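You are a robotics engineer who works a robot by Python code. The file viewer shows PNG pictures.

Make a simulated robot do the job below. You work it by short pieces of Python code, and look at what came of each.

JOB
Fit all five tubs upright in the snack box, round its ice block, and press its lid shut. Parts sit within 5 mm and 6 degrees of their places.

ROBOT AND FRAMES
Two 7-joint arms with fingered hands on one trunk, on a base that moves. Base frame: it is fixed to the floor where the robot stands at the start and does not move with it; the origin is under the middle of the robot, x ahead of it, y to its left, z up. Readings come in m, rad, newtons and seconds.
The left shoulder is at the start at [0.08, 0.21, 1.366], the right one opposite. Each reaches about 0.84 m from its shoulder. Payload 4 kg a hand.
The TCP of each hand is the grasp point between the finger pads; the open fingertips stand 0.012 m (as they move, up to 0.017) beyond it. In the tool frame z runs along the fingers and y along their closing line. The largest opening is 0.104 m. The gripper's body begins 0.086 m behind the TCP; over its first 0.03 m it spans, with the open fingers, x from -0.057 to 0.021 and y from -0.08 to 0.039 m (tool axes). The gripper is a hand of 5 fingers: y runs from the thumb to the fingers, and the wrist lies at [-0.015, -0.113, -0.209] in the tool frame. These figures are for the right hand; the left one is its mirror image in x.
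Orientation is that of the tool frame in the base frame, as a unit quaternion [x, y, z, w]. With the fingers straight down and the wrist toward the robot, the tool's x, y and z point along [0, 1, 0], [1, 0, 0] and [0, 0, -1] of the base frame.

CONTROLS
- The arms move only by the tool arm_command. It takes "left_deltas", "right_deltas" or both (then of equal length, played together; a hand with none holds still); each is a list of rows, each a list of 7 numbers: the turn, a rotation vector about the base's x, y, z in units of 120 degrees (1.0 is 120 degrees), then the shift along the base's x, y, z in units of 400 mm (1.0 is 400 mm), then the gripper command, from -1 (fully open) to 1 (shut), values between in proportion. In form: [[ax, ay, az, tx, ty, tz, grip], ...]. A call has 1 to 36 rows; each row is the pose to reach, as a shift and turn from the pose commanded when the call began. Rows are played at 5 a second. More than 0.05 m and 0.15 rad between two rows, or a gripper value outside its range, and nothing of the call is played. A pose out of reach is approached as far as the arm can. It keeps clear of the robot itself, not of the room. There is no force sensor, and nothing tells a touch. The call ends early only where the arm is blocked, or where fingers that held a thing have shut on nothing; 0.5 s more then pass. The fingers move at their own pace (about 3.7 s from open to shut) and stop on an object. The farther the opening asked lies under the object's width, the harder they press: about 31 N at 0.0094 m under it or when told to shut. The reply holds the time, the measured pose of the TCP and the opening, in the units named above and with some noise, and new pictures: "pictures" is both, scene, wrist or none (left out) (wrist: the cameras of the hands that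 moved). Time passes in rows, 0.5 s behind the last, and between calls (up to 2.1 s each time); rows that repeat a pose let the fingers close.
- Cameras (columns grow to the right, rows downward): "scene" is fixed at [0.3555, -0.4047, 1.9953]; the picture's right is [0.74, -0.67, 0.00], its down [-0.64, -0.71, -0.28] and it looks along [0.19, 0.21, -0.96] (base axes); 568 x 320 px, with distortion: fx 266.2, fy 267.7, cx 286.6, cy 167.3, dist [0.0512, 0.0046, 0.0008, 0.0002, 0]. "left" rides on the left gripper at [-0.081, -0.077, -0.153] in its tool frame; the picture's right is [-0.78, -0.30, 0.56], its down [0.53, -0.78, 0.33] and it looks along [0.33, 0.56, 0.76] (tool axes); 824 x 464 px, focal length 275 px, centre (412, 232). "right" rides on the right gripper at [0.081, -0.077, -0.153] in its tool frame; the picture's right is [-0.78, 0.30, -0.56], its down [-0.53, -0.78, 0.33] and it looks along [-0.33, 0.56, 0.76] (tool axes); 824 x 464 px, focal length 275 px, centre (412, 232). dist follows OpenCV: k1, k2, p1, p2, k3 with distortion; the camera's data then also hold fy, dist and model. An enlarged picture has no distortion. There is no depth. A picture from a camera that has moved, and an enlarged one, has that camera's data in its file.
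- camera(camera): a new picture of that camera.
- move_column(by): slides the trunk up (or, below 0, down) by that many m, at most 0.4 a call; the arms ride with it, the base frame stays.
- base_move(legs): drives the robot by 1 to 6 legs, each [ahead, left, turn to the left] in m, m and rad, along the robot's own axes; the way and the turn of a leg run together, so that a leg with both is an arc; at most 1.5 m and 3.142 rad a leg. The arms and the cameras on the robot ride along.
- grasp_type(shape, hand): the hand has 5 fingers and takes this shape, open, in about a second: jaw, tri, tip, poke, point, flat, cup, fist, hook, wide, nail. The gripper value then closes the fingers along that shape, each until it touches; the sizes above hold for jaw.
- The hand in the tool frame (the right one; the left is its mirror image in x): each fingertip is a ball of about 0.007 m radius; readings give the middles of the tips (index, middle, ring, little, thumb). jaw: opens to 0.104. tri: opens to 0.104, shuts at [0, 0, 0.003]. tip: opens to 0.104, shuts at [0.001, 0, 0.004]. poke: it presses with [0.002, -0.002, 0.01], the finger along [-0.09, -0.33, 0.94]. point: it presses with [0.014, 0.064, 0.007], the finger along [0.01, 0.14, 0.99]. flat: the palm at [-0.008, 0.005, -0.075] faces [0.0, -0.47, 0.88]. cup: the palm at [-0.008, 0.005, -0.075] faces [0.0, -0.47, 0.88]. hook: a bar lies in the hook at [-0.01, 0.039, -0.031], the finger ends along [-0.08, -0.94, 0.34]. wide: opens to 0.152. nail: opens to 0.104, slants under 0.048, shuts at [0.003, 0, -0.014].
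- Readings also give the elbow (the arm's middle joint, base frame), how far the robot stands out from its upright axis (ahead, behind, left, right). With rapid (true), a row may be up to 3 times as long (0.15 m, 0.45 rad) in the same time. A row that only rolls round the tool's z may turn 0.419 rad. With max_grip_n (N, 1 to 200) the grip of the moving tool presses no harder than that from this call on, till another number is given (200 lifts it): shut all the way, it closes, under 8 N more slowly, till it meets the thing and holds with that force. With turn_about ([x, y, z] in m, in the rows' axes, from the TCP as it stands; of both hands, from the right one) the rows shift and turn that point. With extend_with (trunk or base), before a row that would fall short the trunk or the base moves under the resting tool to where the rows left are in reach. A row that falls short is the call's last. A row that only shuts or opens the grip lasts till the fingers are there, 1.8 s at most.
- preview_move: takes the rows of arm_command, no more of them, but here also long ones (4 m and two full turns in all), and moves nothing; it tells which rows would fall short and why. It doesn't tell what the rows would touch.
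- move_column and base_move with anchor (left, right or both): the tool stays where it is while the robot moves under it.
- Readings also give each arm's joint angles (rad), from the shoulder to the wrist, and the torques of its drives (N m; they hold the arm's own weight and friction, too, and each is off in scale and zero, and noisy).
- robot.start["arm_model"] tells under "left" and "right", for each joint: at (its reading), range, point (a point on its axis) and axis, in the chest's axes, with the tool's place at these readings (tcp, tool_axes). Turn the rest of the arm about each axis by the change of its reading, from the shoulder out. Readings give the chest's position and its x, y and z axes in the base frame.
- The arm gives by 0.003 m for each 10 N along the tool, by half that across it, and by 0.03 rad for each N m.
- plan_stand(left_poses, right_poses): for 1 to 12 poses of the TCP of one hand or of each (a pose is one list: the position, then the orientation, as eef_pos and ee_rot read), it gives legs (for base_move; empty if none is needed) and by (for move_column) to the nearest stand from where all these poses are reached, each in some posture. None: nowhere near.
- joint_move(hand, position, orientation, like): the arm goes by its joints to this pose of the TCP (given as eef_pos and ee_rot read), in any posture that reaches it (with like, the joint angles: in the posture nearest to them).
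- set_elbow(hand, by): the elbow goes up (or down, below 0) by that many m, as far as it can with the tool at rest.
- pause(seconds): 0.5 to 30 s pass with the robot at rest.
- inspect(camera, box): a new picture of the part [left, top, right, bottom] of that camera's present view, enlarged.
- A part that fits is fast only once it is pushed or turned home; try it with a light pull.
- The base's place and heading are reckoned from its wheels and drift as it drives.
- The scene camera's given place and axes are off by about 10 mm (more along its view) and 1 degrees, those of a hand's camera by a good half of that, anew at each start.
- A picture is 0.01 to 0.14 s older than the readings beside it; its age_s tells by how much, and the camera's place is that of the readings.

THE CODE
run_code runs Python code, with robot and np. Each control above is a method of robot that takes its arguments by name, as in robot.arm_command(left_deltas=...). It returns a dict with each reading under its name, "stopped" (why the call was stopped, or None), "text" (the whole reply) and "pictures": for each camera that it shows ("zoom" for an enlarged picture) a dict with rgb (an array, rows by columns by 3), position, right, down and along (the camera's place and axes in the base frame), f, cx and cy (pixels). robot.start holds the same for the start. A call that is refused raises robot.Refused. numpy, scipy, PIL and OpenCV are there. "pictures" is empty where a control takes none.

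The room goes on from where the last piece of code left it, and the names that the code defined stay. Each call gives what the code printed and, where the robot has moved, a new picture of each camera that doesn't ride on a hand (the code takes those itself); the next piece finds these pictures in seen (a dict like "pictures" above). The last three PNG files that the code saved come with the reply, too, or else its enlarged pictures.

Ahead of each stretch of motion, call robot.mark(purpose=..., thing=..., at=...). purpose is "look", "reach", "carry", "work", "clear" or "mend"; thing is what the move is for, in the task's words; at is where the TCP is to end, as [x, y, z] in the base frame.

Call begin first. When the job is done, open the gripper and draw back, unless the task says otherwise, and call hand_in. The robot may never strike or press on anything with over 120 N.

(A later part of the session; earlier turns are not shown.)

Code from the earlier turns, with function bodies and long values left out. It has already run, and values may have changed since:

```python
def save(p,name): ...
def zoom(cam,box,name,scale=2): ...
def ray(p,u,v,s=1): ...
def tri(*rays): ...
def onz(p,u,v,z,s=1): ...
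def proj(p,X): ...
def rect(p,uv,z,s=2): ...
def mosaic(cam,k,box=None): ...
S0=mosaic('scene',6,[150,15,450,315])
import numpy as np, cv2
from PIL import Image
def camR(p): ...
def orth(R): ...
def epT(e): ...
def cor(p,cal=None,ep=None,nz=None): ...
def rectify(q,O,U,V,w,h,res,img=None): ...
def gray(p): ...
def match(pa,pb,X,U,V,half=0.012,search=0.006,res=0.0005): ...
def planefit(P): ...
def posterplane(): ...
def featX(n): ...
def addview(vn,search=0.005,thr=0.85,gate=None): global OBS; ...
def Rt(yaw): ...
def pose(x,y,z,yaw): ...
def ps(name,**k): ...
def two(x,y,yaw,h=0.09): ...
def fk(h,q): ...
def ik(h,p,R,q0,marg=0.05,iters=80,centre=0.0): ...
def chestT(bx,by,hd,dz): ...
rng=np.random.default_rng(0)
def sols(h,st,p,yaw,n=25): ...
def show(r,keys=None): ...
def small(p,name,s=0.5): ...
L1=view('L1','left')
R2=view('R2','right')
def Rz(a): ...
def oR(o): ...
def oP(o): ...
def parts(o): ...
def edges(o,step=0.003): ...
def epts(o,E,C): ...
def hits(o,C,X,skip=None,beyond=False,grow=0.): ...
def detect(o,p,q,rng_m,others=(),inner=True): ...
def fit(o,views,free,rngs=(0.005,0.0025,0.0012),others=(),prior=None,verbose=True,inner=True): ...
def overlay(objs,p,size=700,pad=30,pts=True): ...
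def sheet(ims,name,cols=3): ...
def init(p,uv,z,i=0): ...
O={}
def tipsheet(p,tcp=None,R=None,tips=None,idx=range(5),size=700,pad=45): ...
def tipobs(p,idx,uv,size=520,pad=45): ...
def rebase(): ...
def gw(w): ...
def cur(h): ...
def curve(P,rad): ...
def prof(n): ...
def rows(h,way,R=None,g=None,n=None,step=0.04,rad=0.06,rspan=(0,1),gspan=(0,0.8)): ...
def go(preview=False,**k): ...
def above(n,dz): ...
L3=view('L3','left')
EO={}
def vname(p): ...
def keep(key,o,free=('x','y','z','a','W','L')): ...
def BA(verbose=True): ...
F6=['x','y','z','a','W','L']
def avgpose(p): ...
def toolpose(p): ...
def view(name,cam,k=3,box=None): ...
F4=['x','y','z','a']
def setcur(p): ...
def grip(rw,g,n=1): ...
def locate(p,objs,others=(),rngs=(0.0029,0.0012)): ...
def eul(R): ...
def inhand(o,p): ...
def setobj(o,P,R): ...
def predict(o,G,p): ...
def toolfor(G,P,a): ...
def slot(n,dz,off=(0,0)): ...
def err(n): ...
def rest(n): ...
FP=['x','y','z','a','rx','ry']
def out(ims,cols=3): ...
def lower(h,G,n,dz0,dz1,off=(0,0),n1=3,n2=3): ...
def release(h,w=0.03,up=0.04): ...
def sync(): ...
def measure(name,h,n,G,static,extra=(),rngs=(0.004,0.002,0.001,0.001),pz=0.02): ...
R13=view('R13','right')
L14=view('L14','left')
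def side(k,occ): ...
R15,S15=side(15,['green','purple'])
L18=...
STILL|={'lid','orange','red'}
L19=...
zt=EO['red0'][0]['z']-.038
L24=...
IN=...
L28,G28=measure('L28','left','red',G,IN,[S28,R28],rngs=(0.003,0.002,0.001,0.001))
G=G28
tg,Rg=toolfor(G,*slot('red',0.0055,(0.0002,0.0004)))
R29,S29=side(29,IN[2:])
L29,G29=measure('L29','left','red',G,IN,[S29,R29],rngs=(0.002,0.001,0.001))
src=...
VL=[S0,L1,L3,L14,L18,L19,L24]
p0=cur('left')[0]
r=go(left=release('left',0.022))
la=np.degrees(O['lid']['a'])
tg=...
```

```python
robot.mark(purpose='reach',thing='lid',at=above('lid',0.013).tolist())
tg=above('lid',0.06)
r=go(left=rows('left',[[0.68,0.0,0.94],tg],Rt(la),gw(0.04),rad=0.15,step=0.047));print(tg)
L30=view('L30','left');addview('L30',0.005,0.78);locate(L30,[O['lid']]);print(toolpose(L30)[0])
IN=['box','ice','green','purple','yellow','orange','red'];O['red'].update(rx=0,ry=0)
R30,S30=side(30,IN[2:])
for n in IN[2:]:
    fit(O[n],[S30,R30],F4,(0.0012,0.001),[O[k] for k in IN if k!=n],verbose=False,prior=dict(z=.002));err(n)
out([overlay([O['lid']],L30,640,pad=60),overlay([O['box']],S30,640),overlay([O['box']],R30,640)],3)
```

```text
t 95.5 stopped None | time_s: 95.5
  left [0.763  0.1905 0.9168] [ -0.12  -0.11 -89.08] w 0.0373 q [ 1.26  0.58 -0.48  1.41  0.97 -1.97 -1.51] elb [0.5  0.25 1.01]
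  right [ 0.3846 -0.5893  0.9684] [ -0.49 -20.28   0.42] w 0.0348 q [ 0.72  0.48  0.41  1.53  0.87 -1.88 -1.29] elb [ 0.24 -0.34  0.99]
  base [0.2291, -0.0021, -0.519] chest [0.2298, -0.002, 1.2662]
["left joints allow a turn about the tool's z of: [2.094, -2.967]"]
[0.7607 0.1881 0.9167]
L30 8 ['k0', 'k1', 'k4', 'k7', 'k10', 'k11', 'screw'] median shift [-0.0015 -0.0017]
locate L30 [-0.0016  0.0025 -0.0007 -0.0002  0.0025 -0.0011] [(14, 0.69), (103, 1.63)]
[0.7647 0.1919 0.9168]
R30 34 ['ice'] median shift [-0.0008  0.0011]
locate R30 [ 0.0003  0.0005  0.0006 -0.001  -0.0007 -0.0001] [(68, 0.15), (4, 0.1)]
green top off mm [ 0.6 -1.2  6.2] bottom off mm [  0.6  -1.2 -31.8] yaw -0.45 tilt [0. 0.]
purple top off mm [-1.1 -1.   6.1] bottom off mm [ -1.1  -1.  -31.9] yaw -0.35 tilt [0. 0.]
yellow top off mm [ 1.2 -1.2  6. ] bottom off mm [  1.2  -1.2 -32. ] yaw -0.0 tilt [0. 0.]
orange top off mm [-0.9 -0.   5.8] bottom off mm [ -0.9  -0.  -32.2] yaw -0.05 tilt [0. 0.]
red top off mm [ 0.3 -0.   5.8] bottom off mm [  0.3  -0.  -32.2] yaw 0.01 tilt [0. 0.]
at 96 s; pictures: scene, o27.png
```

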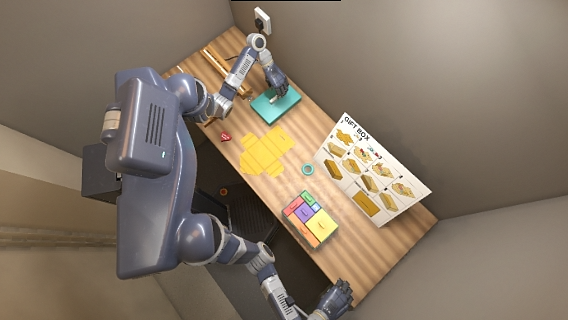

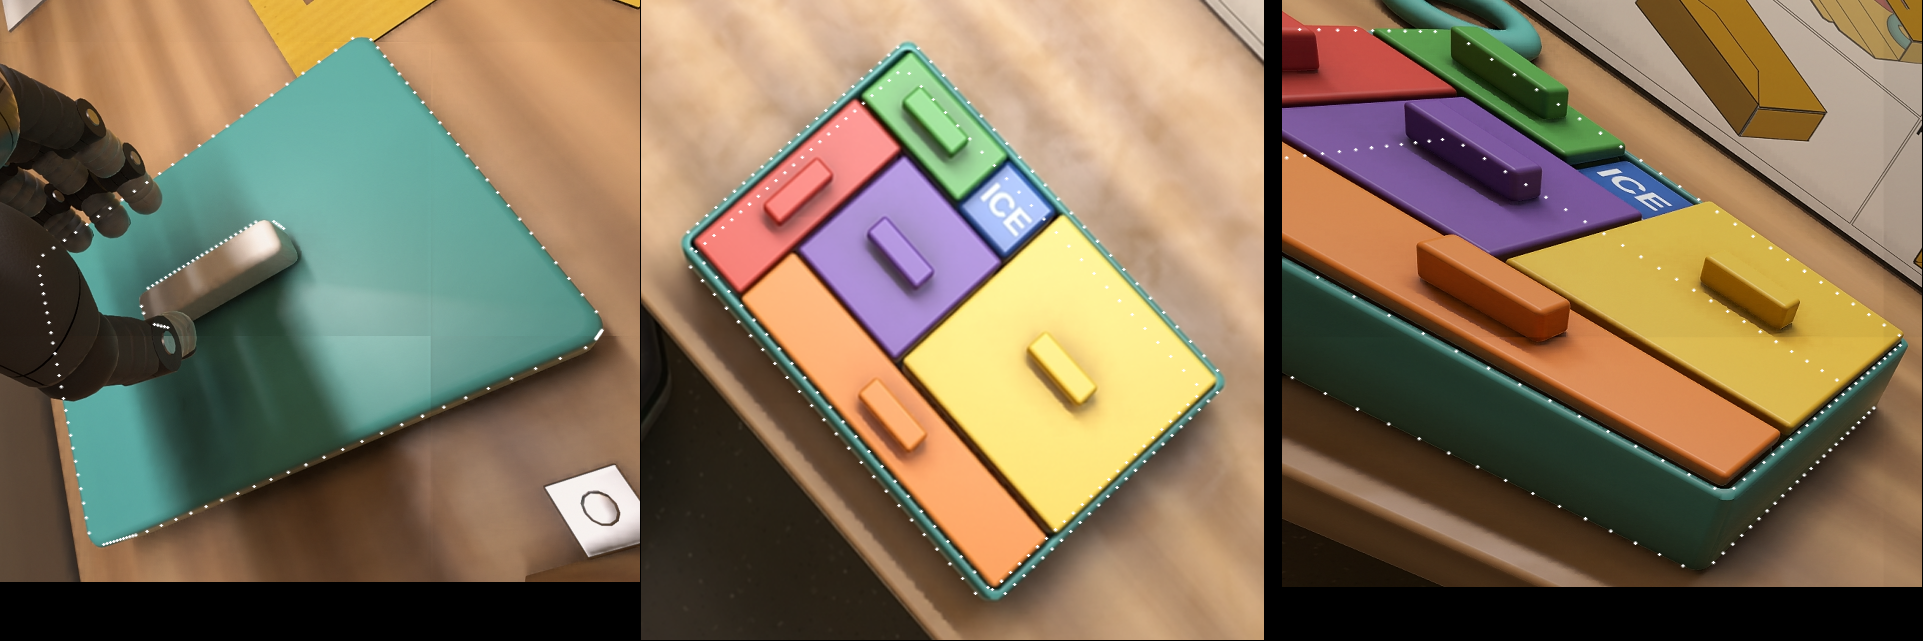

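```python
src=open('lib4.py').read()
src=src.replace("(o['W']/2,o['L']/2,.004),o['rb'])","(o['W']/2+o['fl'],o['L']/2+o['fl'],.004),o['rb'])")
open('lib4.py','w').write(src);exec(src)
O['lid'].update(fl=0.001,H=0.0375,rb=0.0005)
locate(L30,[]);VL=[S0,L1,L3,L14,L18,L24,L30];FL=F6+['H','r','fl']
for it in range(2):
    fit(O['lid'],VL,FL,(0.0012,0.001));EO.pop('lid0',None);keep('lid0',O['lid'],FL);STILL.add('lid')
    BA(['L1','L3','L14','L18','L24','L26','L27','L30','S0'] if it else False);rebase();sync()
fit(O['lid'],VL,['hh','hw','hl','rh'],(0.0012,0.001))
Image.fromarray(cv2.resize(L24['rgb'][100:400,1540:2040],None,fx=2,fy=2)).save('a.png')
out([overlay([O['lid']],L30,900,pad=30),overlay([O['lid']],L18,900,pad=30)],2)
```

```text
locate L30 [-0.0005  0.002  -0.0003  0.0001 -0.001   0.0004] [(14, 0.65)]
lid x=0.7607 y=0.1881 z=0.8567 a=-88.83 W=0.1511 L=0.2189 H=0.0368 r=0.0051 fl=0.0004 | [(136, 0.23), (65, 0.22), (55, 0.22), (34, 0.29), (89, 0.13), (40, 0.29), (102, 0.3)]
rebase shift [-0.0009  0.      0.0011] rot [0.0001 0.0006 0.0002] scale 0.9995
lid x=0.7595 y=0.1877 z=0.8579 a=-88.81 W=0.1507 L=0.2188 H=0.0367 r=0.0049 fl=0.0005 | [(135, 0.28), (65, 0.22), (55, 0.11), (34, 0.14), (89, 0.18), (40, 0.18), (103, 0.34)]
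scene [-0.0056 -0.003  -0.0235  0.0185 -0.0253 -0.0075] +- [0.001  0.001  0.0008 0.0007 0.0008 0.0006]
left [ 0.0056  0.0069 -0.0045 -0.0056  0.0089 -0.0001] +- [0.0004 0.0003 0.0005 0.0005 0.0005 0.0005]
right [ 0.0004  0.0016  0.0086  0.01   -0.0064  0.0048] +- [0.0004 0.0004 0.0005 0.0006 0.0005 0.0005]
L1 [(48, 0.13), ('box0', 0.09), ('green0', 0.21), ('purple0', 0.53), ('yellow0', 0.04), ('lid0', 0.2)] [-0.0002 -0.0004  0.0005  0.0003  0.0005 -0.0001]
L3 [(2, 0.25), ('yellow0', 0.11), ('lid0', 0.11)] [-0.      0.0002 -0.0002 -0.0003 -0.0004 -0.0007]
L14 [(1, 0.12), ('lid0', 0.15)] [ 0.0002 -0.0003 -0.0007 -0.0002 -0.0004  0.0006]
L18 [('orange0', 0.09), ('red0', 0.24), ('lid0', 0.19)] [-0.0003  0.0002  0.0001  0.0005 -0.     -0.0007]
L24 [('lid0', 0.24)] [-0.0002  0.0005  0.0004 -0.0013 -0.0002 -0.0001]
L26 [(13, 0.19)] [ 0.0004 -0.0003 -0.0002  0.0005  0.0004  0.0011]
L27 [(12, 0.13)] [-0.0002  0.0002 -0.0004 -0.0003 -0.0006  0.0002]
L30 [(8, 0.13), ('lid0', 0.37)] [-0.0001  0.0003  0.0004  0.0005 -0.0004 -0.0007]
S0 [(93, 0.11), ('box0', 0.17), ('green0', 0.11), ('purple0', 0.16), ('yellow0', 0.29), ('orange0', 0.06), ('red0', 0.2), ('lid0', 0.29)] None
box0 [ 0.4927 -0.3499  0.8706  0.0047  0.1386  0.2064] +- [0.0003 0.0003 0.0006]
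green0 [ 0.5817 -0.5692  0.8586 -0.2696] +- [0.0003 0.0003 0.0006]
purple0 [ 0.4956 -0.5673  0.8585 -0.0302] +- [0.0003 0.0003 0.0006]
yellow0 [0.7774 0.0107 0.8585 0.005 ] +- [0.0003 0.0003 0.0006]
orange0 [0.5947 0.4061 0.8586 0.0193] +- [0.0004 0.0004 0.0006]
red0 [ 0.8245  0.4906  0.8587 -0.5261] +- [0.0005 0.0005 0.0006]
lid0 [ 0.7595  0.1877  0.858  -1.5498  0.1507  0.2188  0.0366  0.0049  0.0005] +- [0.0003 0.0003 0.0006]
card z 0.8227
rebase shift [ 0. -0.  0.] rot [-0.  0. -0.] scale 1.0
lid hh=0.0237 hw=0.0165 hl=0.0706 rh=0.0054 | [(135, 0.29), (65, 0.22), (55, 0.17), (34, 0.18), (89, 0.19), (40, 0.19), (103, 0.32)]
at 96 s; pictures: a.png, o28.png
```

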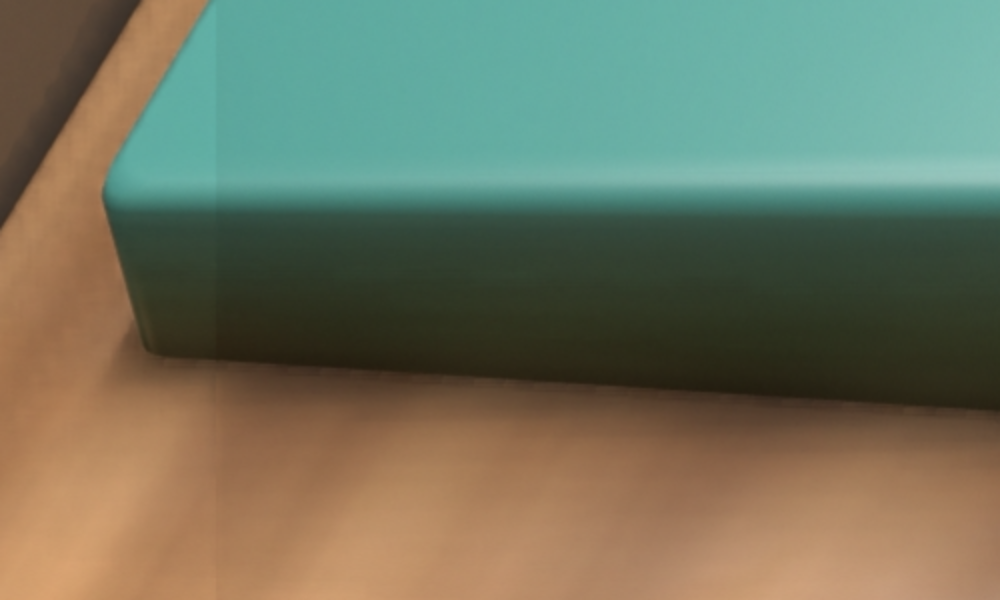

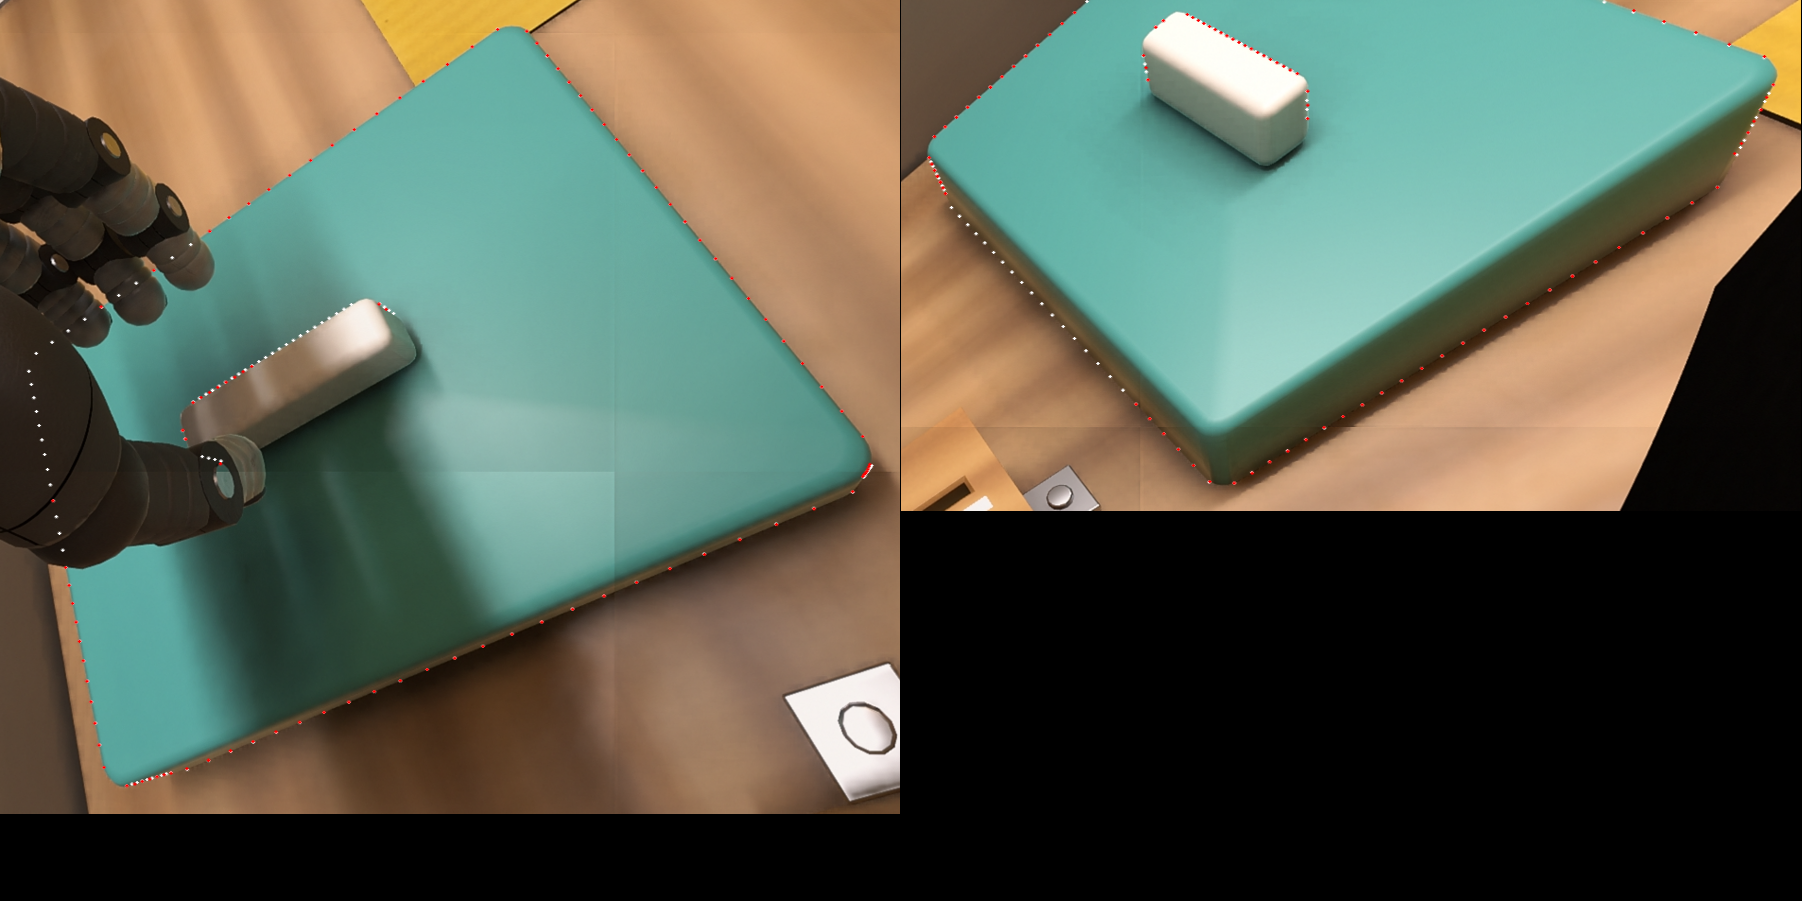

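```python
setcur(L30);tg=above('lid',0.0135);la=np.degrees(O['lid']['a'])
rl=rows('left',[tg],Rt(la),n=6);rl[:,3:5]=np.minimum(1,prof(6)*2)[:,None]*rl[-1,3:5];rl=grip(rl,1.0,2)
r=go(left=rl,max_grip_n=28);print(tg,r['left_fingertips'],r['left_joint torques'])
L31=view('L31','left');addview('L31',0.005,0.78);locate(L31,[]);STILL.discard('lid')
S31=view('S31','scene',6,[228,74,322,127])
fit(O['lid'],[L31,S31],['x','y','a'],(0.005,0.002,0.001));inhand(O['lid'],L31)
fit(O['lid'],[L31,S31],FP,(0.002,0.0012,0.001),prior=dict(rx=.03,ry=.03));G31=inhand(O['lid'],L31)
out([overlay([O['lid']],L31,640,pad=40),overlay([O['lid']],S31,640)],2)
```

```text
t 99.4 stopped None | time_s: 99.4
  left [0.7578 0.1872 0.8718] [ -0.    -0.11 -88.97] w 0.0064 q [ 1.32  0.52 -0.58  1.36  0.95 -1.87 -1.59] elb [0.49 0.24 1.  ]
  right [ 0.3845 -0.5891  0.9686] [ -0.49 -20.28   0.42] w 0.0348 q [ 0.72  0.48  0.41  1.53  0.87 -1.88 -1.29] elb [ 0.24 -0.34  0.99]
  base [0.2291, -0.0021, -0.519] chest [0.2296, -0.0017, 1.2657]
["left joints allow a turn about the tool's z of: [2.094, -3.142]"]
[0.7595 0.1877 0.8715] [[-0.0106, 0.0096, 0.0037], [0.0107, 0.0112, 0.0027], [0.0272, 0.0103, 0.0002], [0.0433, 0.0071, -0.0128], [-0.0024, -0.0142, 0.0029]] [-0.68, 8.62, 0.93, 4.13, 0.76, 0.05, -0.1]
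L31 6 ['k0', 'k7', 'k10', 'k11'] median shift [-0.0009 -0.0012]
locate L31 [-0.0001  0.0007  0.0007 -0.0001 -0.0007 -0.0003] [(12, 0.45)]
lid x=0.7568 y=0.1889 a=-87.25 | [(99, 0.22), (105, 0.29)]
tool [0.7577 0.1869 0.8714] [  0.02  -0.21 -88.94] in hand [-0.0021 -0.0009 -0.0134] [-0.02  0.21  1.7 ]
lid x=0.7568 y=0.1889 z=0.8580 a=-87.25 rx=0.01 ry=0.02 | [(99, 0.25), (105, 0.3)]
tool [0.7577 0.1869 0.8714] [  0.02  -0.21 -88.94] in hand [-0.0021 -0.0009 -0.0134] [-0.04  0.22  1.69]
at 99 s; pictures: scene, o29.png
```

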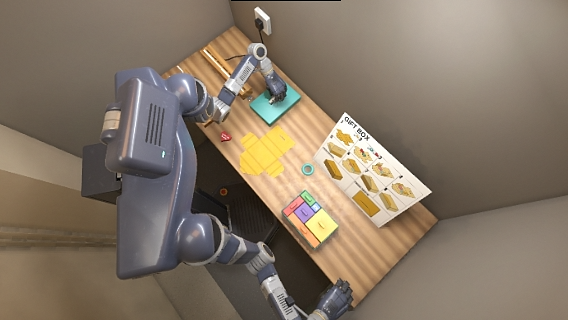

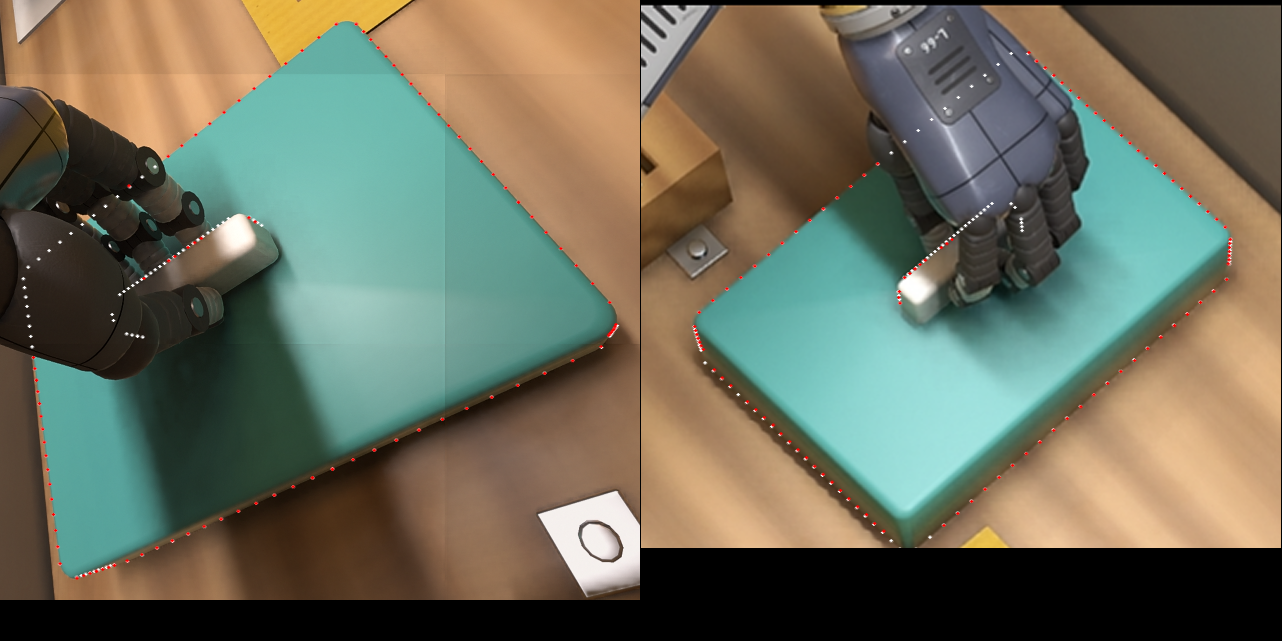

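```python
G=G31;setcur(L31);HL=O['lid']['H']
tg,Rg=toolfor(G,*slot('lid',HL+0.024));p0=cur('left')[0]
rl=rows('left',[[p0[0],p0[1],0.935],[0.70,0.07,0.955],[0.575,-0.11,0.972],[tg[0],tg[1],0.972],tg],Rg,rspan=(0.07,0.8),step=0.038,rad=0.06)
print(len(rl),rl[:6,3:6]*.4)
t=robot.preview_move(left_deltas=rl.tolist())['text'];print(t)
if t.startswith('every row'):
    robot.mark(purpose='carry',thing='lid',at=toolfor(G,*slot('lid',HL))[0].tolist())
    r=go(left=rl);print(tg,r['left_fingertips'],r['left_joint torques'])
    R32=view('R32','right',3,[0,0,549,309]);addview('R32',0.004,0.78);locate(R32,[])
    S32=view('S32','scene',6,[262,175,357,262]);L32=view('L32','left');addview('L32',0.004,0.78);locate(L32,[])
    predict(O['lid'],G,L32);err('lid')
    fit(O['lid'],[L32,S32,R32],FP,(0.006,0.003,0.002,0.0012,0.001),prior=dict(rx=.05,ry=.05));G32=inhand(O['lid'],L32);err('lid')
    out([overlay([O['lid'],O['box']],p,640,pad=40) for p in(L32,R32,S32)],3)
```

```text
21 [[ 0.      0.      0.0062]
 [-0.0001 -0.0002  0.0247]
 [-0.0055 -0.0111  0.0523]
 [-0.0197 -0.04    0.0697]
 [-0.0359 -0.0726  0.076 ]
 [-0.0533 -0.1049  0.081 ]]
every row is in reach
left fingertips at the last pose, as now bent (base frame): [[0.505, -0.361, 0.941], [0.506, -0.339, 0.942], [0.506, -0.323, 0.944], [0.503, -0.307, 0.958], [0.481, -0.352, 0.942]]
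t 104.8 stopped None | time_s: 104.8
  left [ 0.4947 -0.3516  0.9452] [-0.    0.16 -1.3 ] w 0.0061 q [ 1.59 -0.95 -2.21  1.13 -1.32 -1.52  1.17] elb [ 0.27 -0.06  1.08]
  right [ 0.3843 -0.5901  0.9693] [ -0.32 -20.28   0.39] w 0.0348 q [ 0.72  0.48  0.41  1.53  0.87 -1.88 -1.29] elb [ 0.24 -0.33  0.99]
  base [0.2291, -0.0021, -0.519] chest [0.2277, -0.005, 1.2651]
["left joints allow a turn about the tool's z of: [2.094, -0.698]"]
[ 0.4947 -0.349   0.9446] [[-0.0059, 0.0109, 0.0055], [0.0103, 0.0111, 0.0046], [0.0282, 0.0112, 0.0004], [0.0433, 0.0071, -0.0128], [0.0006, -0.0132, 0.0031]] [-0.45, -12.94, -4.05, 4.22, -0.8, 0.52, -0.15]
R32 31 [] median shift [-0.0008 -0.0006]
locate R32 [ 0.0004 -0.0002  0.0004  0.0002  0.0012 -0.    ] [(62, 0.1)]
L32 41 ['k4', 'k5', 'k6', 'k9'] median shift [-0.0004 -0.0007]
locate L32 [-0.0004 -0.0003 -0.      0.0013  0.0001  0.0006] [(80, 0.24)]
lid top off mm [ 0.2 -2.1 60.6] bottom off mm [-0.1 -2.2 24. ] yaw 0.06 tilt [-0.07  0.4 ]
lid x=0.4979 y=-0.3497 z=0.9283 a=0.39 rx=2.84 ry=3.32 | [(72, 0.3), (61, 1.24), (40, 1.76)]
tool [ 0.495  -0.3512  0.9446] [-0.03  0.18 -1.37] in hand [ 0.0029  0.0016 -0.0162] [2.89 3.11 1.84]
lid top off mm [ 5.2  0.2 57.8] bottom off mm [ 3.1  2.  21.2] yaw 0.12 tilt [2.84 3.32]
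at 105 s; pictures: scene, o30.png
```

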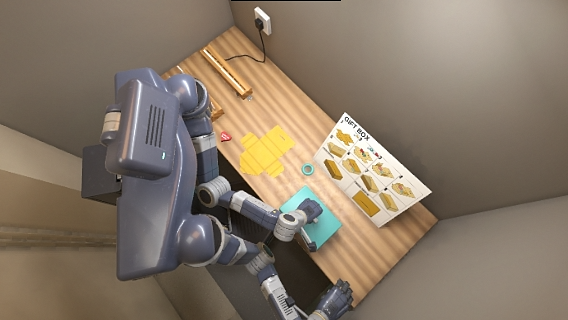

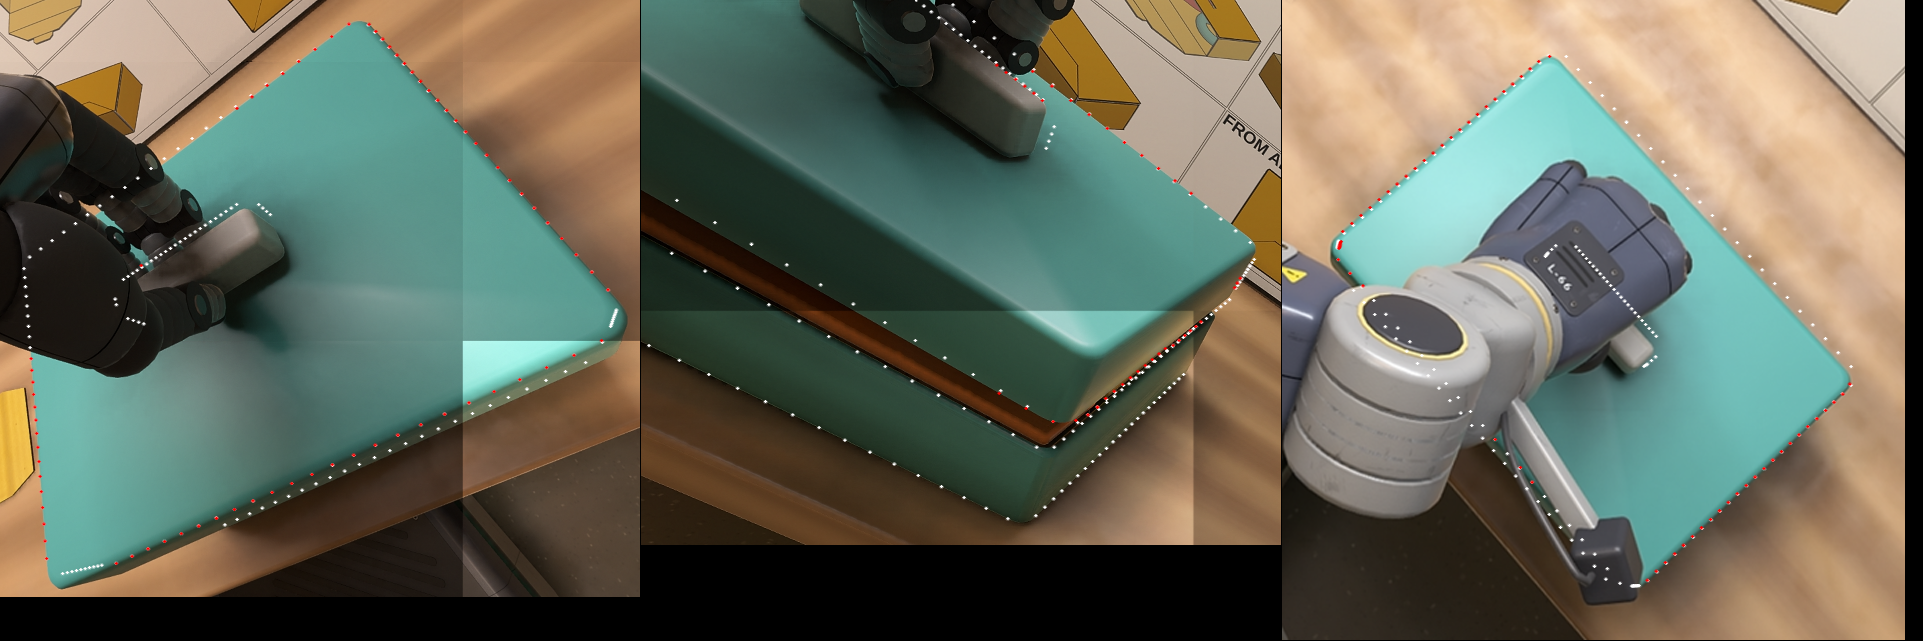

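```python
def score(o):
    s=0
    for p,(E,U,n) in o['_D']:
        if len(E): q=cor(p);s+=(np.abs(((proj(q,epts(o,E,q['position'])[0])-U)*n).sum(1))<0.7).sum()
    return s
def multi(o,views,n=14,sd=(0.003,0.003,0.002,0.015,0.035,0.035),others=()):
    best=[]
    for k in range(n):
        t={a:b for a,b in o.items() if a!='_D'}
        for f,s in zip(FP,sd): t[f]=t.get(f,0)+rng.normal(0,s)*(k>0)
        fit(t,views,FP,(0.008,0.005,0.003,0.002,0.0012,0.001),others,verbose=False);best.append((score(t),t))
    best.sort(key=lambda a:-a[0]);print([int(b[0]) for b in best]);return best[0][1]
predict(O['lid'],G31,L32);O['lid']=multi(O['lid'],[L32,S32,R32])
fit(O['lid'],[L32,S32,R32],FP,(0.001,));G32=inhand(O['lid'],L32);err('lid')
out([overlay([O['lid'],O['box']],p,640,pad=40) for p in(L32,R32,S32)],3)
```

```text
[168, 167, 166, 165, 164, 86, 86, 86, 85, 85, 84, 84, 82, 74]
lid x=0.4932 y=-0.3489 z=0.9306 a=0.29 rx=1.39 ry=3.06 | [(101, 0.23), (86, 0.54), (56, 1.12)]
tool [ 0.495  -0.3512  0.9446] [-0.03  0.18 -1.37] in hand [-0.0018  0.0022 -0.0139] [1.43 2.87 1.7 ]
lid top off mm [ 0.5  0.9 60.1] bottom off mm [-1.5  1.8 23.5] yaw 0.03 tilt [1.39 3.06]
at 105 s; pictures: o31.png
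```

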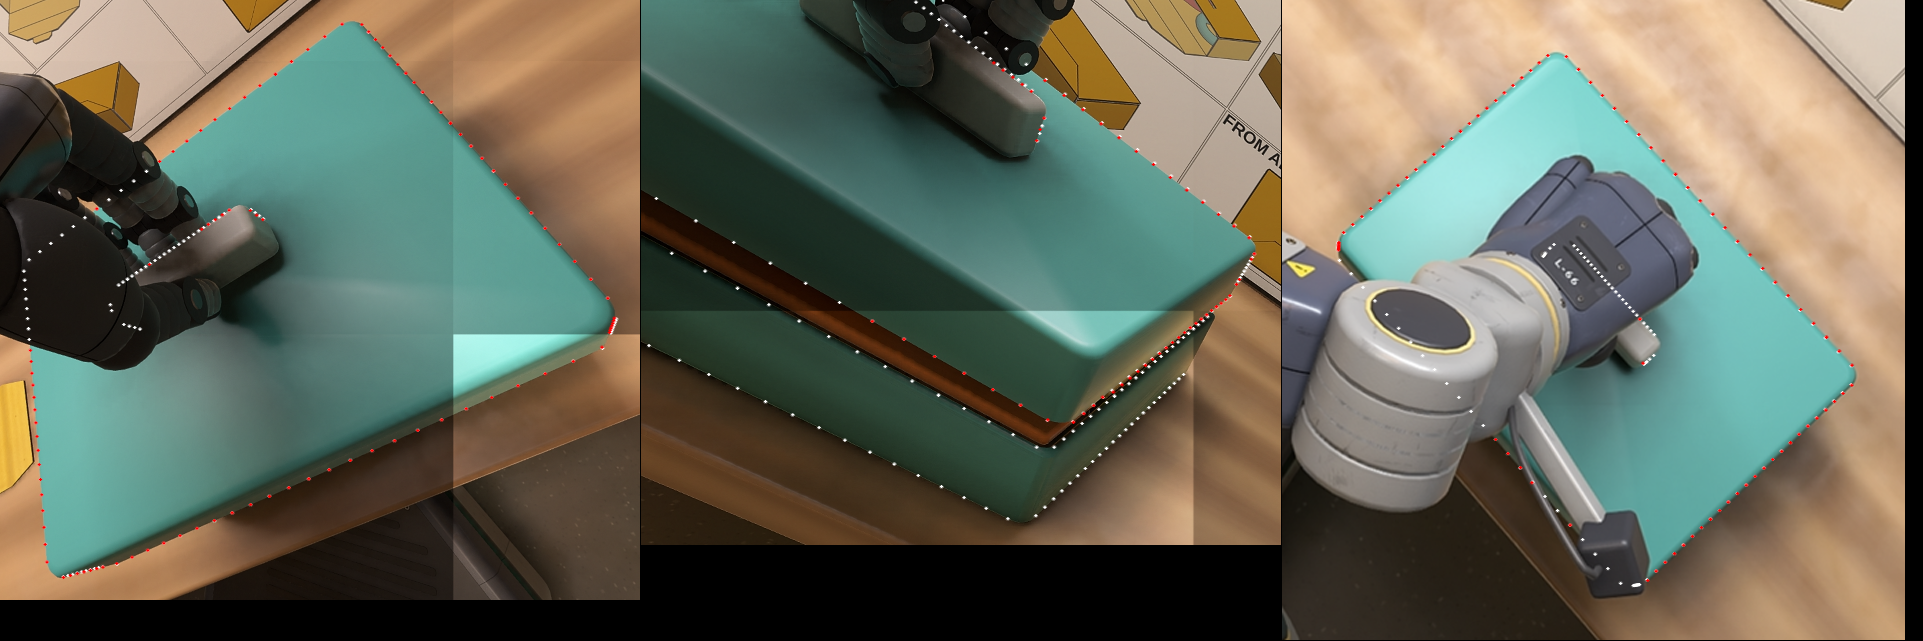

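```python
src=open('lib4.py').read().replace("ok&=~low;","ok&=~(low&insidewall) if o.get('low') else ~low;");open('lib4.py','w').write(src);exec(src)
BL=dict(O['box'],low=1,H=0.05,sl=0.2);locate(R30,[O['box']],[O[k] for k in IN[1:]])
fit(BL,[R13,R30,R15,R2],['H'],(0.0012,0.0012,0.001),inner=False)
def lidlook(k,G,rngs=(0.003,0.002,0.0012,0.001)):
    L=view('L%d'%k,'left');addview('L%d'%k,0.004,0.78);locate(L,[]);predict(O['lid'],G,L);err('lid')
    R=view('R%d'%k,'right',3,[0,0,549,309]);addview('R%d'%k,0.004,0.78);locate(R,[]);locate(R,[BL],[O['lid']]+[O[a] for a in IN[1:]],(0.0012,0.001))
    S=view('S%d'%k,'scene',6,[262,175,357,262])
    fit(O['lid'],[L,S,R],FP,rngs);Gn=inhand(O['lid'],L);err('lid');return L,R,S,Gn
locate(R32,[BL],[O['lid']]+[O[a] for a in IN[1:]],(0.0012,0.001))
fit(O['lid'],[L32,S32,R32],FP,(0.0012,0.001));G=inhand(O['lid'],L32);err('lid')
setcur(L32);tg,Rg=toolfor(G,*slot('lid',HL+0.008))
rl=rows('left',[tg],Rg,n=4,rspan=(0,0.7))
r=go(left=rl);print(tg,r['left_fingertips'],r['left_joint torques'])
L33,R33,S33,G33=lidlook(33,G)
out([overlay([O['lid'],O['box']],p,640,pad=40) for p in(L33,R33,S33)],3)
```

```text
locate R30 [ 0.0006  0.0001  0.0008 -0.0006 -0.0005 -0.0001] [(68, 0.12), (4, 0.03)]
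box H=0.0491 | [(65, 0.15), (50, 0.09), (49, 0.15), (86, 0.17)]
locate R32 [ 0.0003 -0.0002  0.0004  0.0001  0.0014  0.0001] [(62, 0.11), (39, 0.08)]
lid x=0.4932 y=-0.3489 z=0.9306 a=0.30 rx=1.40 ry=3.04 | [(101, 0.23), (87, 0.55), (56, 1.14)]
tool [ 0.495  -0.3512  0.9446] [-0.03  0.18 -1.37] in hand [-0.0018  0.0022 -0.0139] [1.44 2.85 1.71]
lid top off mm [ 0.5  0.9 60.1] bottom off mm [-1.5  1.8 23.5] yaw 0.03 tilt [1.4  3.04]
t 106.0 stopped None | time_s: 106.0
  left [ 0.4946 -0.3508  0.9295] [-1.18 -3.18 -1.35] w 0.0061 q [ 1.54 -0.92 -2.16  1.13 -1.38 -1.45  1.24] elb [ 0.27 -0.05  1.07]
  right [ 0.3843 -0.5901  0.9693] [ -0.32 -20.28   0.39] w 0.0348 q [ 0.72  0.48  0.41  1.53  0.87 -1.88 -1.29] elb [ 0.24 -0.33  0.99]
  base [0.2291, -0.0021, -0.519] chest [0.2276, -0.0049, 1.2652]
["left joints allow a turn about the tool's z of: [2.269, -0.698]"]
[ 0.4938 -0.3518  0.9293] [[-0.0059, 0.0109, 0.0055], [0.0103, 0.0111, 0.0046], [0.0271, 0.0109, 0.0], [0.0433, 0.0071, -0.0128], [0.0001, -0.0137, 0.0035]] [0.11, -12.72, -4.27, 3.67, -0.87, 0.54, -0.05]
L33 38 ['k1', 'k5'] median shift [0.     0.0001]
locate L33 [-0.0004  0.0002 -0.0001  0.0003  0.0015 -0.0008] [(76, 0.23)]
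lid top off mm [ 0.3  1.5 44.5] bottom off mm [0.5 1.5 7.9] yaw 0.03 tilt [ 0.03 -0.25]
R33 32 [] median shift [-0.0008 -0.0006]
locate R33 [ 0.0004 -0.0003  0.0004  0.0001  0.0013  0.    ] [(64, 0.09)]
locate R33 [ 0.0004 -0.0003  0.0004  0.0001  0.0014  0.    ] [(64, 0.08), (39, 0.07)]
lid x=0.4931 y=-0.3483 z=0.9150 a=0.39 rx=0.07 ry=-0.19 | [(93, 0.42), (88, 0.68), (37, 1.32)]
tool [ 0.494  -0.3502  0.9292] [-1.33 -3.14 -1.34] in hand [-0.0017  0.0023 -0.014 ] [1.49 2.9  1.79]
lid top off mm [ 0.4  1.6 44.5] bottom off mm [0.6 1.7 7.8] yaw 0.12 tilt [ 0.07 -0.19]
at 106 s; pictures: scene, o32.png
```

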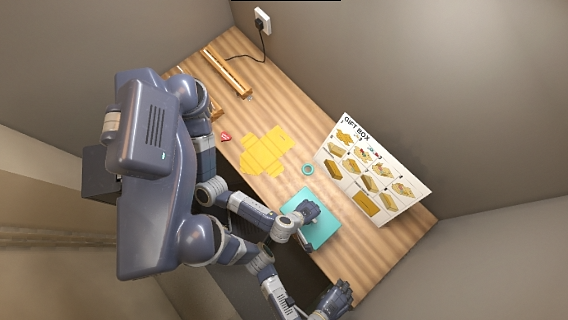

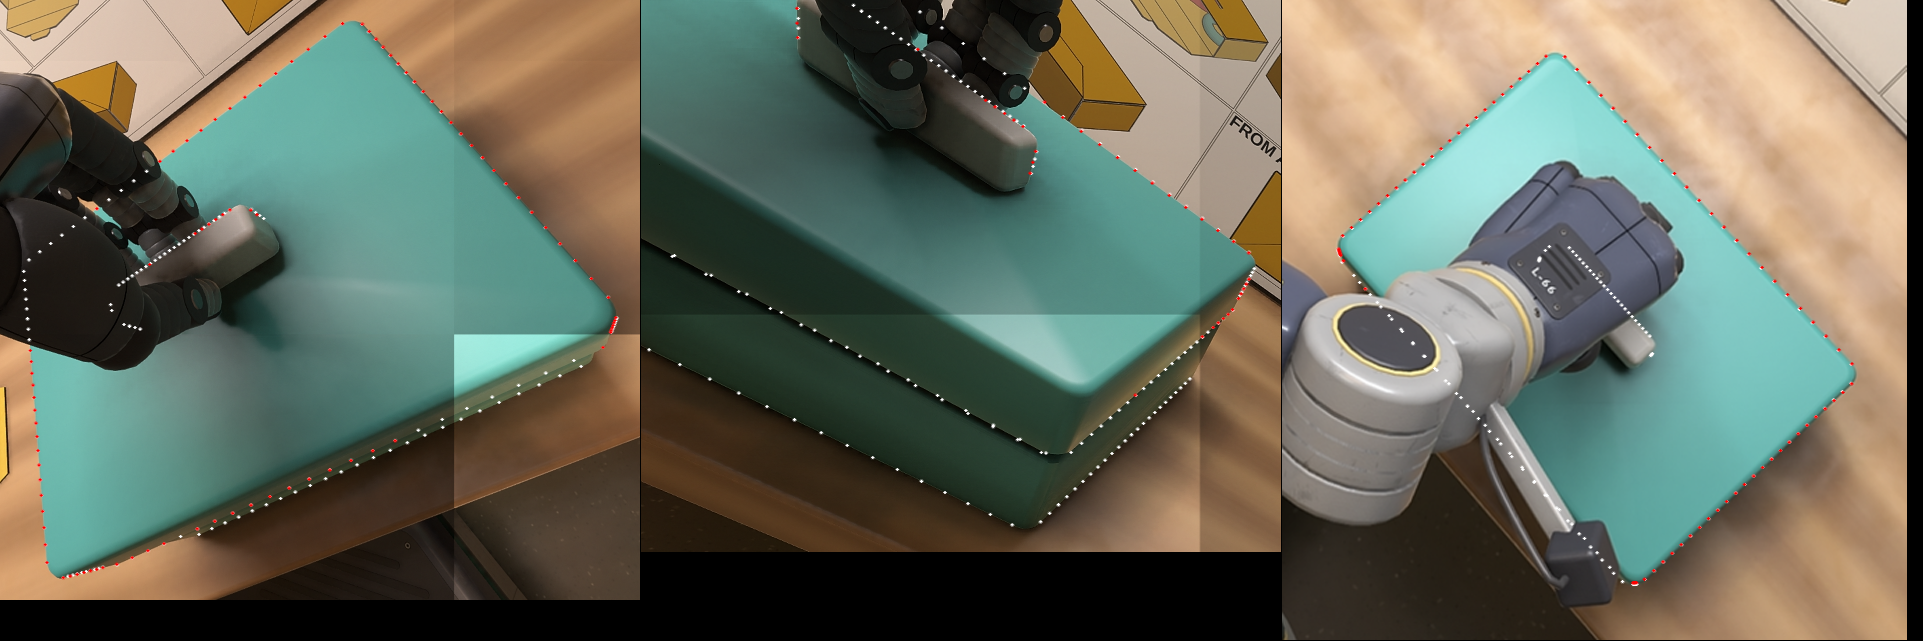

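```python
keepO=dict(O['lid'])
for vs,fr in (([L33,S33,R33],FP+['W','L','r']),([L33],FP),([S33],['x','y','a']),([S33],['x','y','a','W','L']),([S33,R33],FP),([L33,R33],FP)):
    O['lid']=dict(keepO);fit(O['lid'],vs,fr,(0.0012,0.001));err('lid')
O['lid']=dict(keepO);predict(O['lid'],G,L32);fit(O['lid'],[L32,S32,R32],FP+['W','L','r','H','fl'],(0.0012,0.001));err('lid');LM=dict(O['lid'])
O['lid']=keepO
```

```text
lid x=0.4934 y=-0.3480 z=0.9147 a=0.37 rx=0.08 ry=-0.31 W=0.1513 L=0.2199 r=0.0056 | [(92, 0.39), (87, 0.29), (38, 1.15)]
lid top off mm [ 0.7  1.9 44.1] bottom off mm [0.9 2.  7.5] yaw 0.1 tilt [ 0.08 -0.31]
lid x=0.4930 y=-0.3483 z=0.9151 a=0.32 rx=0.05 ry=-0.25 | [(93, 0.24)]
lid top off mm [ 0.3  1.5 44.6] bottom off mm [0.5 1.6 7.9] yaw 0.05 tilt [ 0.05 -0.25]
lid x=0.4937 y=-0.3480 a=0.36 | [(89, 0.26)]
lid top off mm [ 1.   1.9 44.5] bottom off mm [1.1 1.9 7.8] yaw 0.1 tilt [ 0.07 -0.19]
lid x=0.4938 y=-0.3480 a=0.34 W=0.1505 L=0.2192 | [(90, 0.03)]
lid top off mm [ 1.1  1.9 44.5] bottom off mm [1.2 1.9 7.8] yaw 0.07 tilt [ 0.07 -0.19]
lid x=0.4938 y=-0.3478 z=0.9142 a=0.28 rx=-0.13 ry=-0.01 | [(89, 0.27), (38, 0.2)]
lid top off mm [ 1.1  2.1 43.6] bottom off mm [1.1 2.  6.9] yaw 0.01 tilt [-0.13 -0.01]
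lid x=0.4930 y=-0.3483 z=0.9151 a=0.36 rx=0.06 ry=-0.25 | [(94, 0.33), (39, 1.28)]
lid top off mm [ 0.3  1.6 44.5] bottom off mm [0.5 1.6 7.9] yaw 0.09 tilt [ 0.06 -0.25]
lid x=0.4935 y=-0.3488 z=0.9304 a=0.31 rx=1.66 ry=2.97 W=0.1518 L=0.2199 r=0.0063 H=0.0359 fl=0.0004 | [(99, 0.36), (86, 0.23), (56, 0.8)]
lid top off mm [ 0.8  1.1 59.8] bottom off mm [-1.1  2.1 23.9] yaw 0.04 tilt [1.66 2.97]
at 106 s; pictures: none, as the robot has not moved
```

```python
def nudge(dxy,dzs,rv=(0,0,0),g=1.):
    return np.array([[*(np.radians(rv)/np.radians(120)),dxy[0]/.4,dxy[1]/.4,dz/.4,g] for dz in dzs])
G=G33
r=go(left=nudge((-0.0010,-0.0019),[-0.002,-0.005,-0.0075,-0.010]));print(r['left_fingertips'],r['left_joint torques'])
def lid2(k,G):
    L,R,S,Gn=lidlook(k,G);fit(O['lid'],[L],FP,(0.0012,0.001),verbose=False);Gn=inhand(O['lid'],L)
    fit(O['lid'],[S,R],FP,(0.002,0.0012,0.001),prior=dict(rx=.003,ry=.003));err('lid');return L,R,S,Gn
L34,R34,S34,G34=lid2(34,G)
Image.fromarray(R34['rgb'][150:927,0:1100]).save('a.png')
```

```text
t 106.9 stopped None | time_s: 106.9
  left [ 0.4932 -0.3523  0.921 ] [-1.34 -3.18 -1.34] w 0.006 q [ 1.55 -0.92 -2.16  1.11 -1.38 -1.44  1.26] elb [ 0.27 -0.05  1.07]
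  right [ 0.384  -0.5898  0.9696] [ -0.32 -20.28   0.39] w 0.0348 q [ 0.72  0.48  0.41  1.53  0.87 -1.88 -1.29] elb [ 0.24 -0.33  0.99]
  base [0.2291, -0.0021, -0.519] chest [0.2273, -0.0045, 1.2653]
["left joints allow a turn about the tool's z of: [2.269, -0.698]"]
[[-0.0052, 0.0113, 0.0055], [0.0114, 0.0105, 0.0043], [0.0271, 0.0109, 0.0], [0.0433, 0.0071, -0.0128], [0.0014, -0.0131, 0.0021]] [0.54, -11.05, -2.96, 2.65, -0.51, 0.5, -0.09]
L34 39 ['k1', 'k5'] median shift [-0.0007 -0.0005]
locate L34 [-0.0006 -0.0009  0.0001  0.0003  0.0012  0.0005] [(78, 0.17)]
lid top off mm [ 0.  -0.3 37.3] bottom off mm [ 0.2 -0.3  0.6] yaw 0.11 tilt [ 0.   -0.22]
R34 33 [] median shift [-0.0009 -0.0006]
locate R34 [ 0.0005 -0.0002  0.0004  0.0001  0.0012 -0.    ] [(66, 0.12)]
locate R34 [ 0.0005 -0.0003  0.0004 -0.0001  0.0013 -0.    ] [(66, 0.11), (39, 0.05)]
lid x=0.4927 y=-0.3499 z=0.9080 a=0.99 rx=0.05 ry=-0.04 | [(89, 0.53), (90, 0.48), (68, 0.45)]
tool [ 0.4936 -0.3521  0.922 ] [-1.4  -3.17 -1.34] in hand [-0.0017  0.0025 -0.0139] [1.57 3.07 2.41]
lid top off mm [ 0.  -0.  37.4] bottom off mm [ 0.  -0.   0.8] yaw 0.72 tilt [ 0.05 -0.04]
tool [ 0.4936 -0.3521  0.922 ] [-1.4  -3.17 -1.34] in hand [-0.0019  0.0022 -0.0136] [1.59 3.   2.41]
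lid x=0.4932 y=-0.3497 z=0.9074 a=0.90 rx=0.07 ry=-0.10 | [(90, 0.3), (65, 0.14)]
lid top off mm [ 0.5  0.1 36.8] bottom off mm [0.6 0.2 0.2] yaw 0.63 tilt [ 0.07 -0.1 ]
at 107 s; pictures: scene, a.png
```

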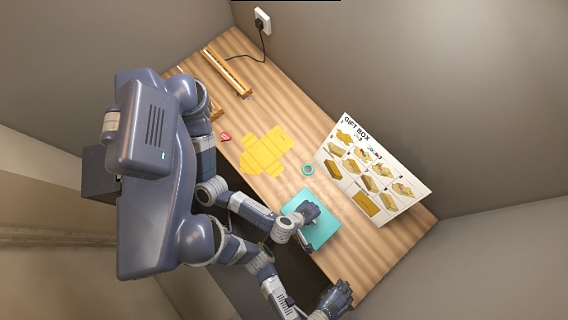

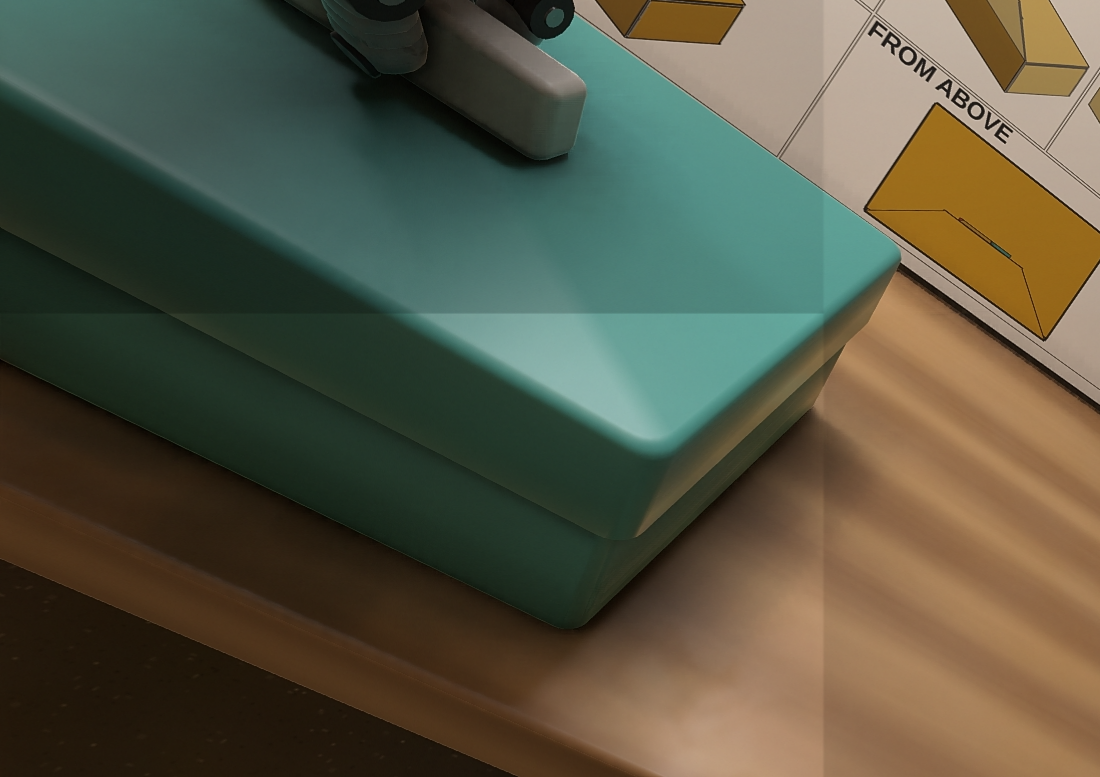

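```python
TAU0=np.array([0.0,-12.72,-4.2,3.8,-0.85,0.54,-0.08])
def force(r,t0=None):
    q=r['left_joint angles'];t,R,P,A=fk('left',q);J=np.cross(A,t-P);Rc=np.array(r['chest axes']).T
    d=np.array(r['left_joint torques'])-(TAU0 if t0 is None else t0);w=1/np.array([.5,.5,.4,.4,.15,.15,.06])
    F=np.linalg.lstsq(J*w[:,None],d*w,rcond=None)[0];print('force by hand ~',(Rc@F).round(1))
force(r);G=G34
r=go(left=nudge((-0.0005,-0.0001),[0.0005,0.0003,0.0],rv=(0,0,-0.65)));print(r['left_fingertips'],r['left_joint torques']);force(r)
L35,R35,S35,G35=lid2(35,G)
Image.fromarray(R35['rgb'][150:927,0:1100]).resize((733,518)).save('a.png')
```

```text
force by hand ~ [ 1.2 -0.8 -4.8]
t 107.7 stopped None | time_s: 107.7
  left [ 0.4931 -0.3522  0.921 ] [-1.57 -3.27 -1.82] w 0.006 q [ 1.54 -0.91 -2.16  1.11 -1.38 -1.43  1.25] elb [ 0.27 -0.05  1.07]
  right [ 0.3843 -0.5899  0.9693] [ -0.32 -20.28   0.39] w 0.0348 q [ 0.72  0.48  0.41  1.53  0.87 -1.87 -1.29] elb [ 0.24 -0.34  0.99]
  base [0.2291, -0.0021, -0.519] chest [0.2274, -0.0045, 1.2652]
["left joints allow a turn about the tool's z of: [2.269, -0.698]"]
[[-0.0052, 0.0113, 0.0055], [0.0114, 0.0105, 0.0043], [0.0271, 0.0109, 0.0], [0.0433, 0.0071, -0.0128], [0.0001, -0.0139, 0.0032]] [-0.35, -12.15, -3.28, 2.3, -0.18, 0.13, -0.1]
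force by hand ~ [-1.6  0.3 -3.4]
L35 39 ['k1', 'k5'] median shift [ 0.0002 -0.0011]
locate L35 [-0.0009 -0.0003 -0.0004  0.0004 -0.0006  0.0012] [(78, 0.23)]
lid top off mm [-0.3 -0.2 37.7] bottom off mm [-0.1 -0.2  1. ] yaw 0.23 tilt [-0.   -0.23]
R35 33 [] median shift [-0.0009 -0.0007]
locate R35 [ 0.0005 -0.0002  0.0003  0.0001  0.0013  0.0001] [(66, 0.11)]
locate R35 [ 0.0004 -0.0003  0.0003 -0.      0.0014  0.0002] [(66, 0.1), (39, 0.06)]
lid x=0.4925 y=-0.3500 z=0.9081 a=1.01 rx=0.04 ry=-0.05 | [(89, 0.43), (88, 0.54), (65, 0.56)]
tool [ 0.4935 -0.3519  0.922 ] [-1.46 -3.29 -1.84] in hand [-0.0018  0.0022 -0.0137] [1.66 3.16 2.93]
lid top off mm [-0.1 -0.2 37.6] bottom off mm [-0.1 -0.1  0.9] yaw 0.74 tilt [ 0.04 -0.05]
tool [ 0.4935 -0.3519  0.922 ] [-1.46 -3.29 -1.84] in hand [-0.0018  0.0021 -0.0136] [1.68 3.1  2.9 ]
lid x=0.4932 y=-0.3497 z=0.9073 a=0.90 rx=0.07 ry=-0.09 | [(89, 0.29), (65, 0.14)]
lid top off mm [ 0.6  0.2 36.8] bottom off mm [0.6 0.2 0.1] yaw 0.63 tilt [ 0.07 -0.09]
at 108 s; pictures: scene, a.png
```

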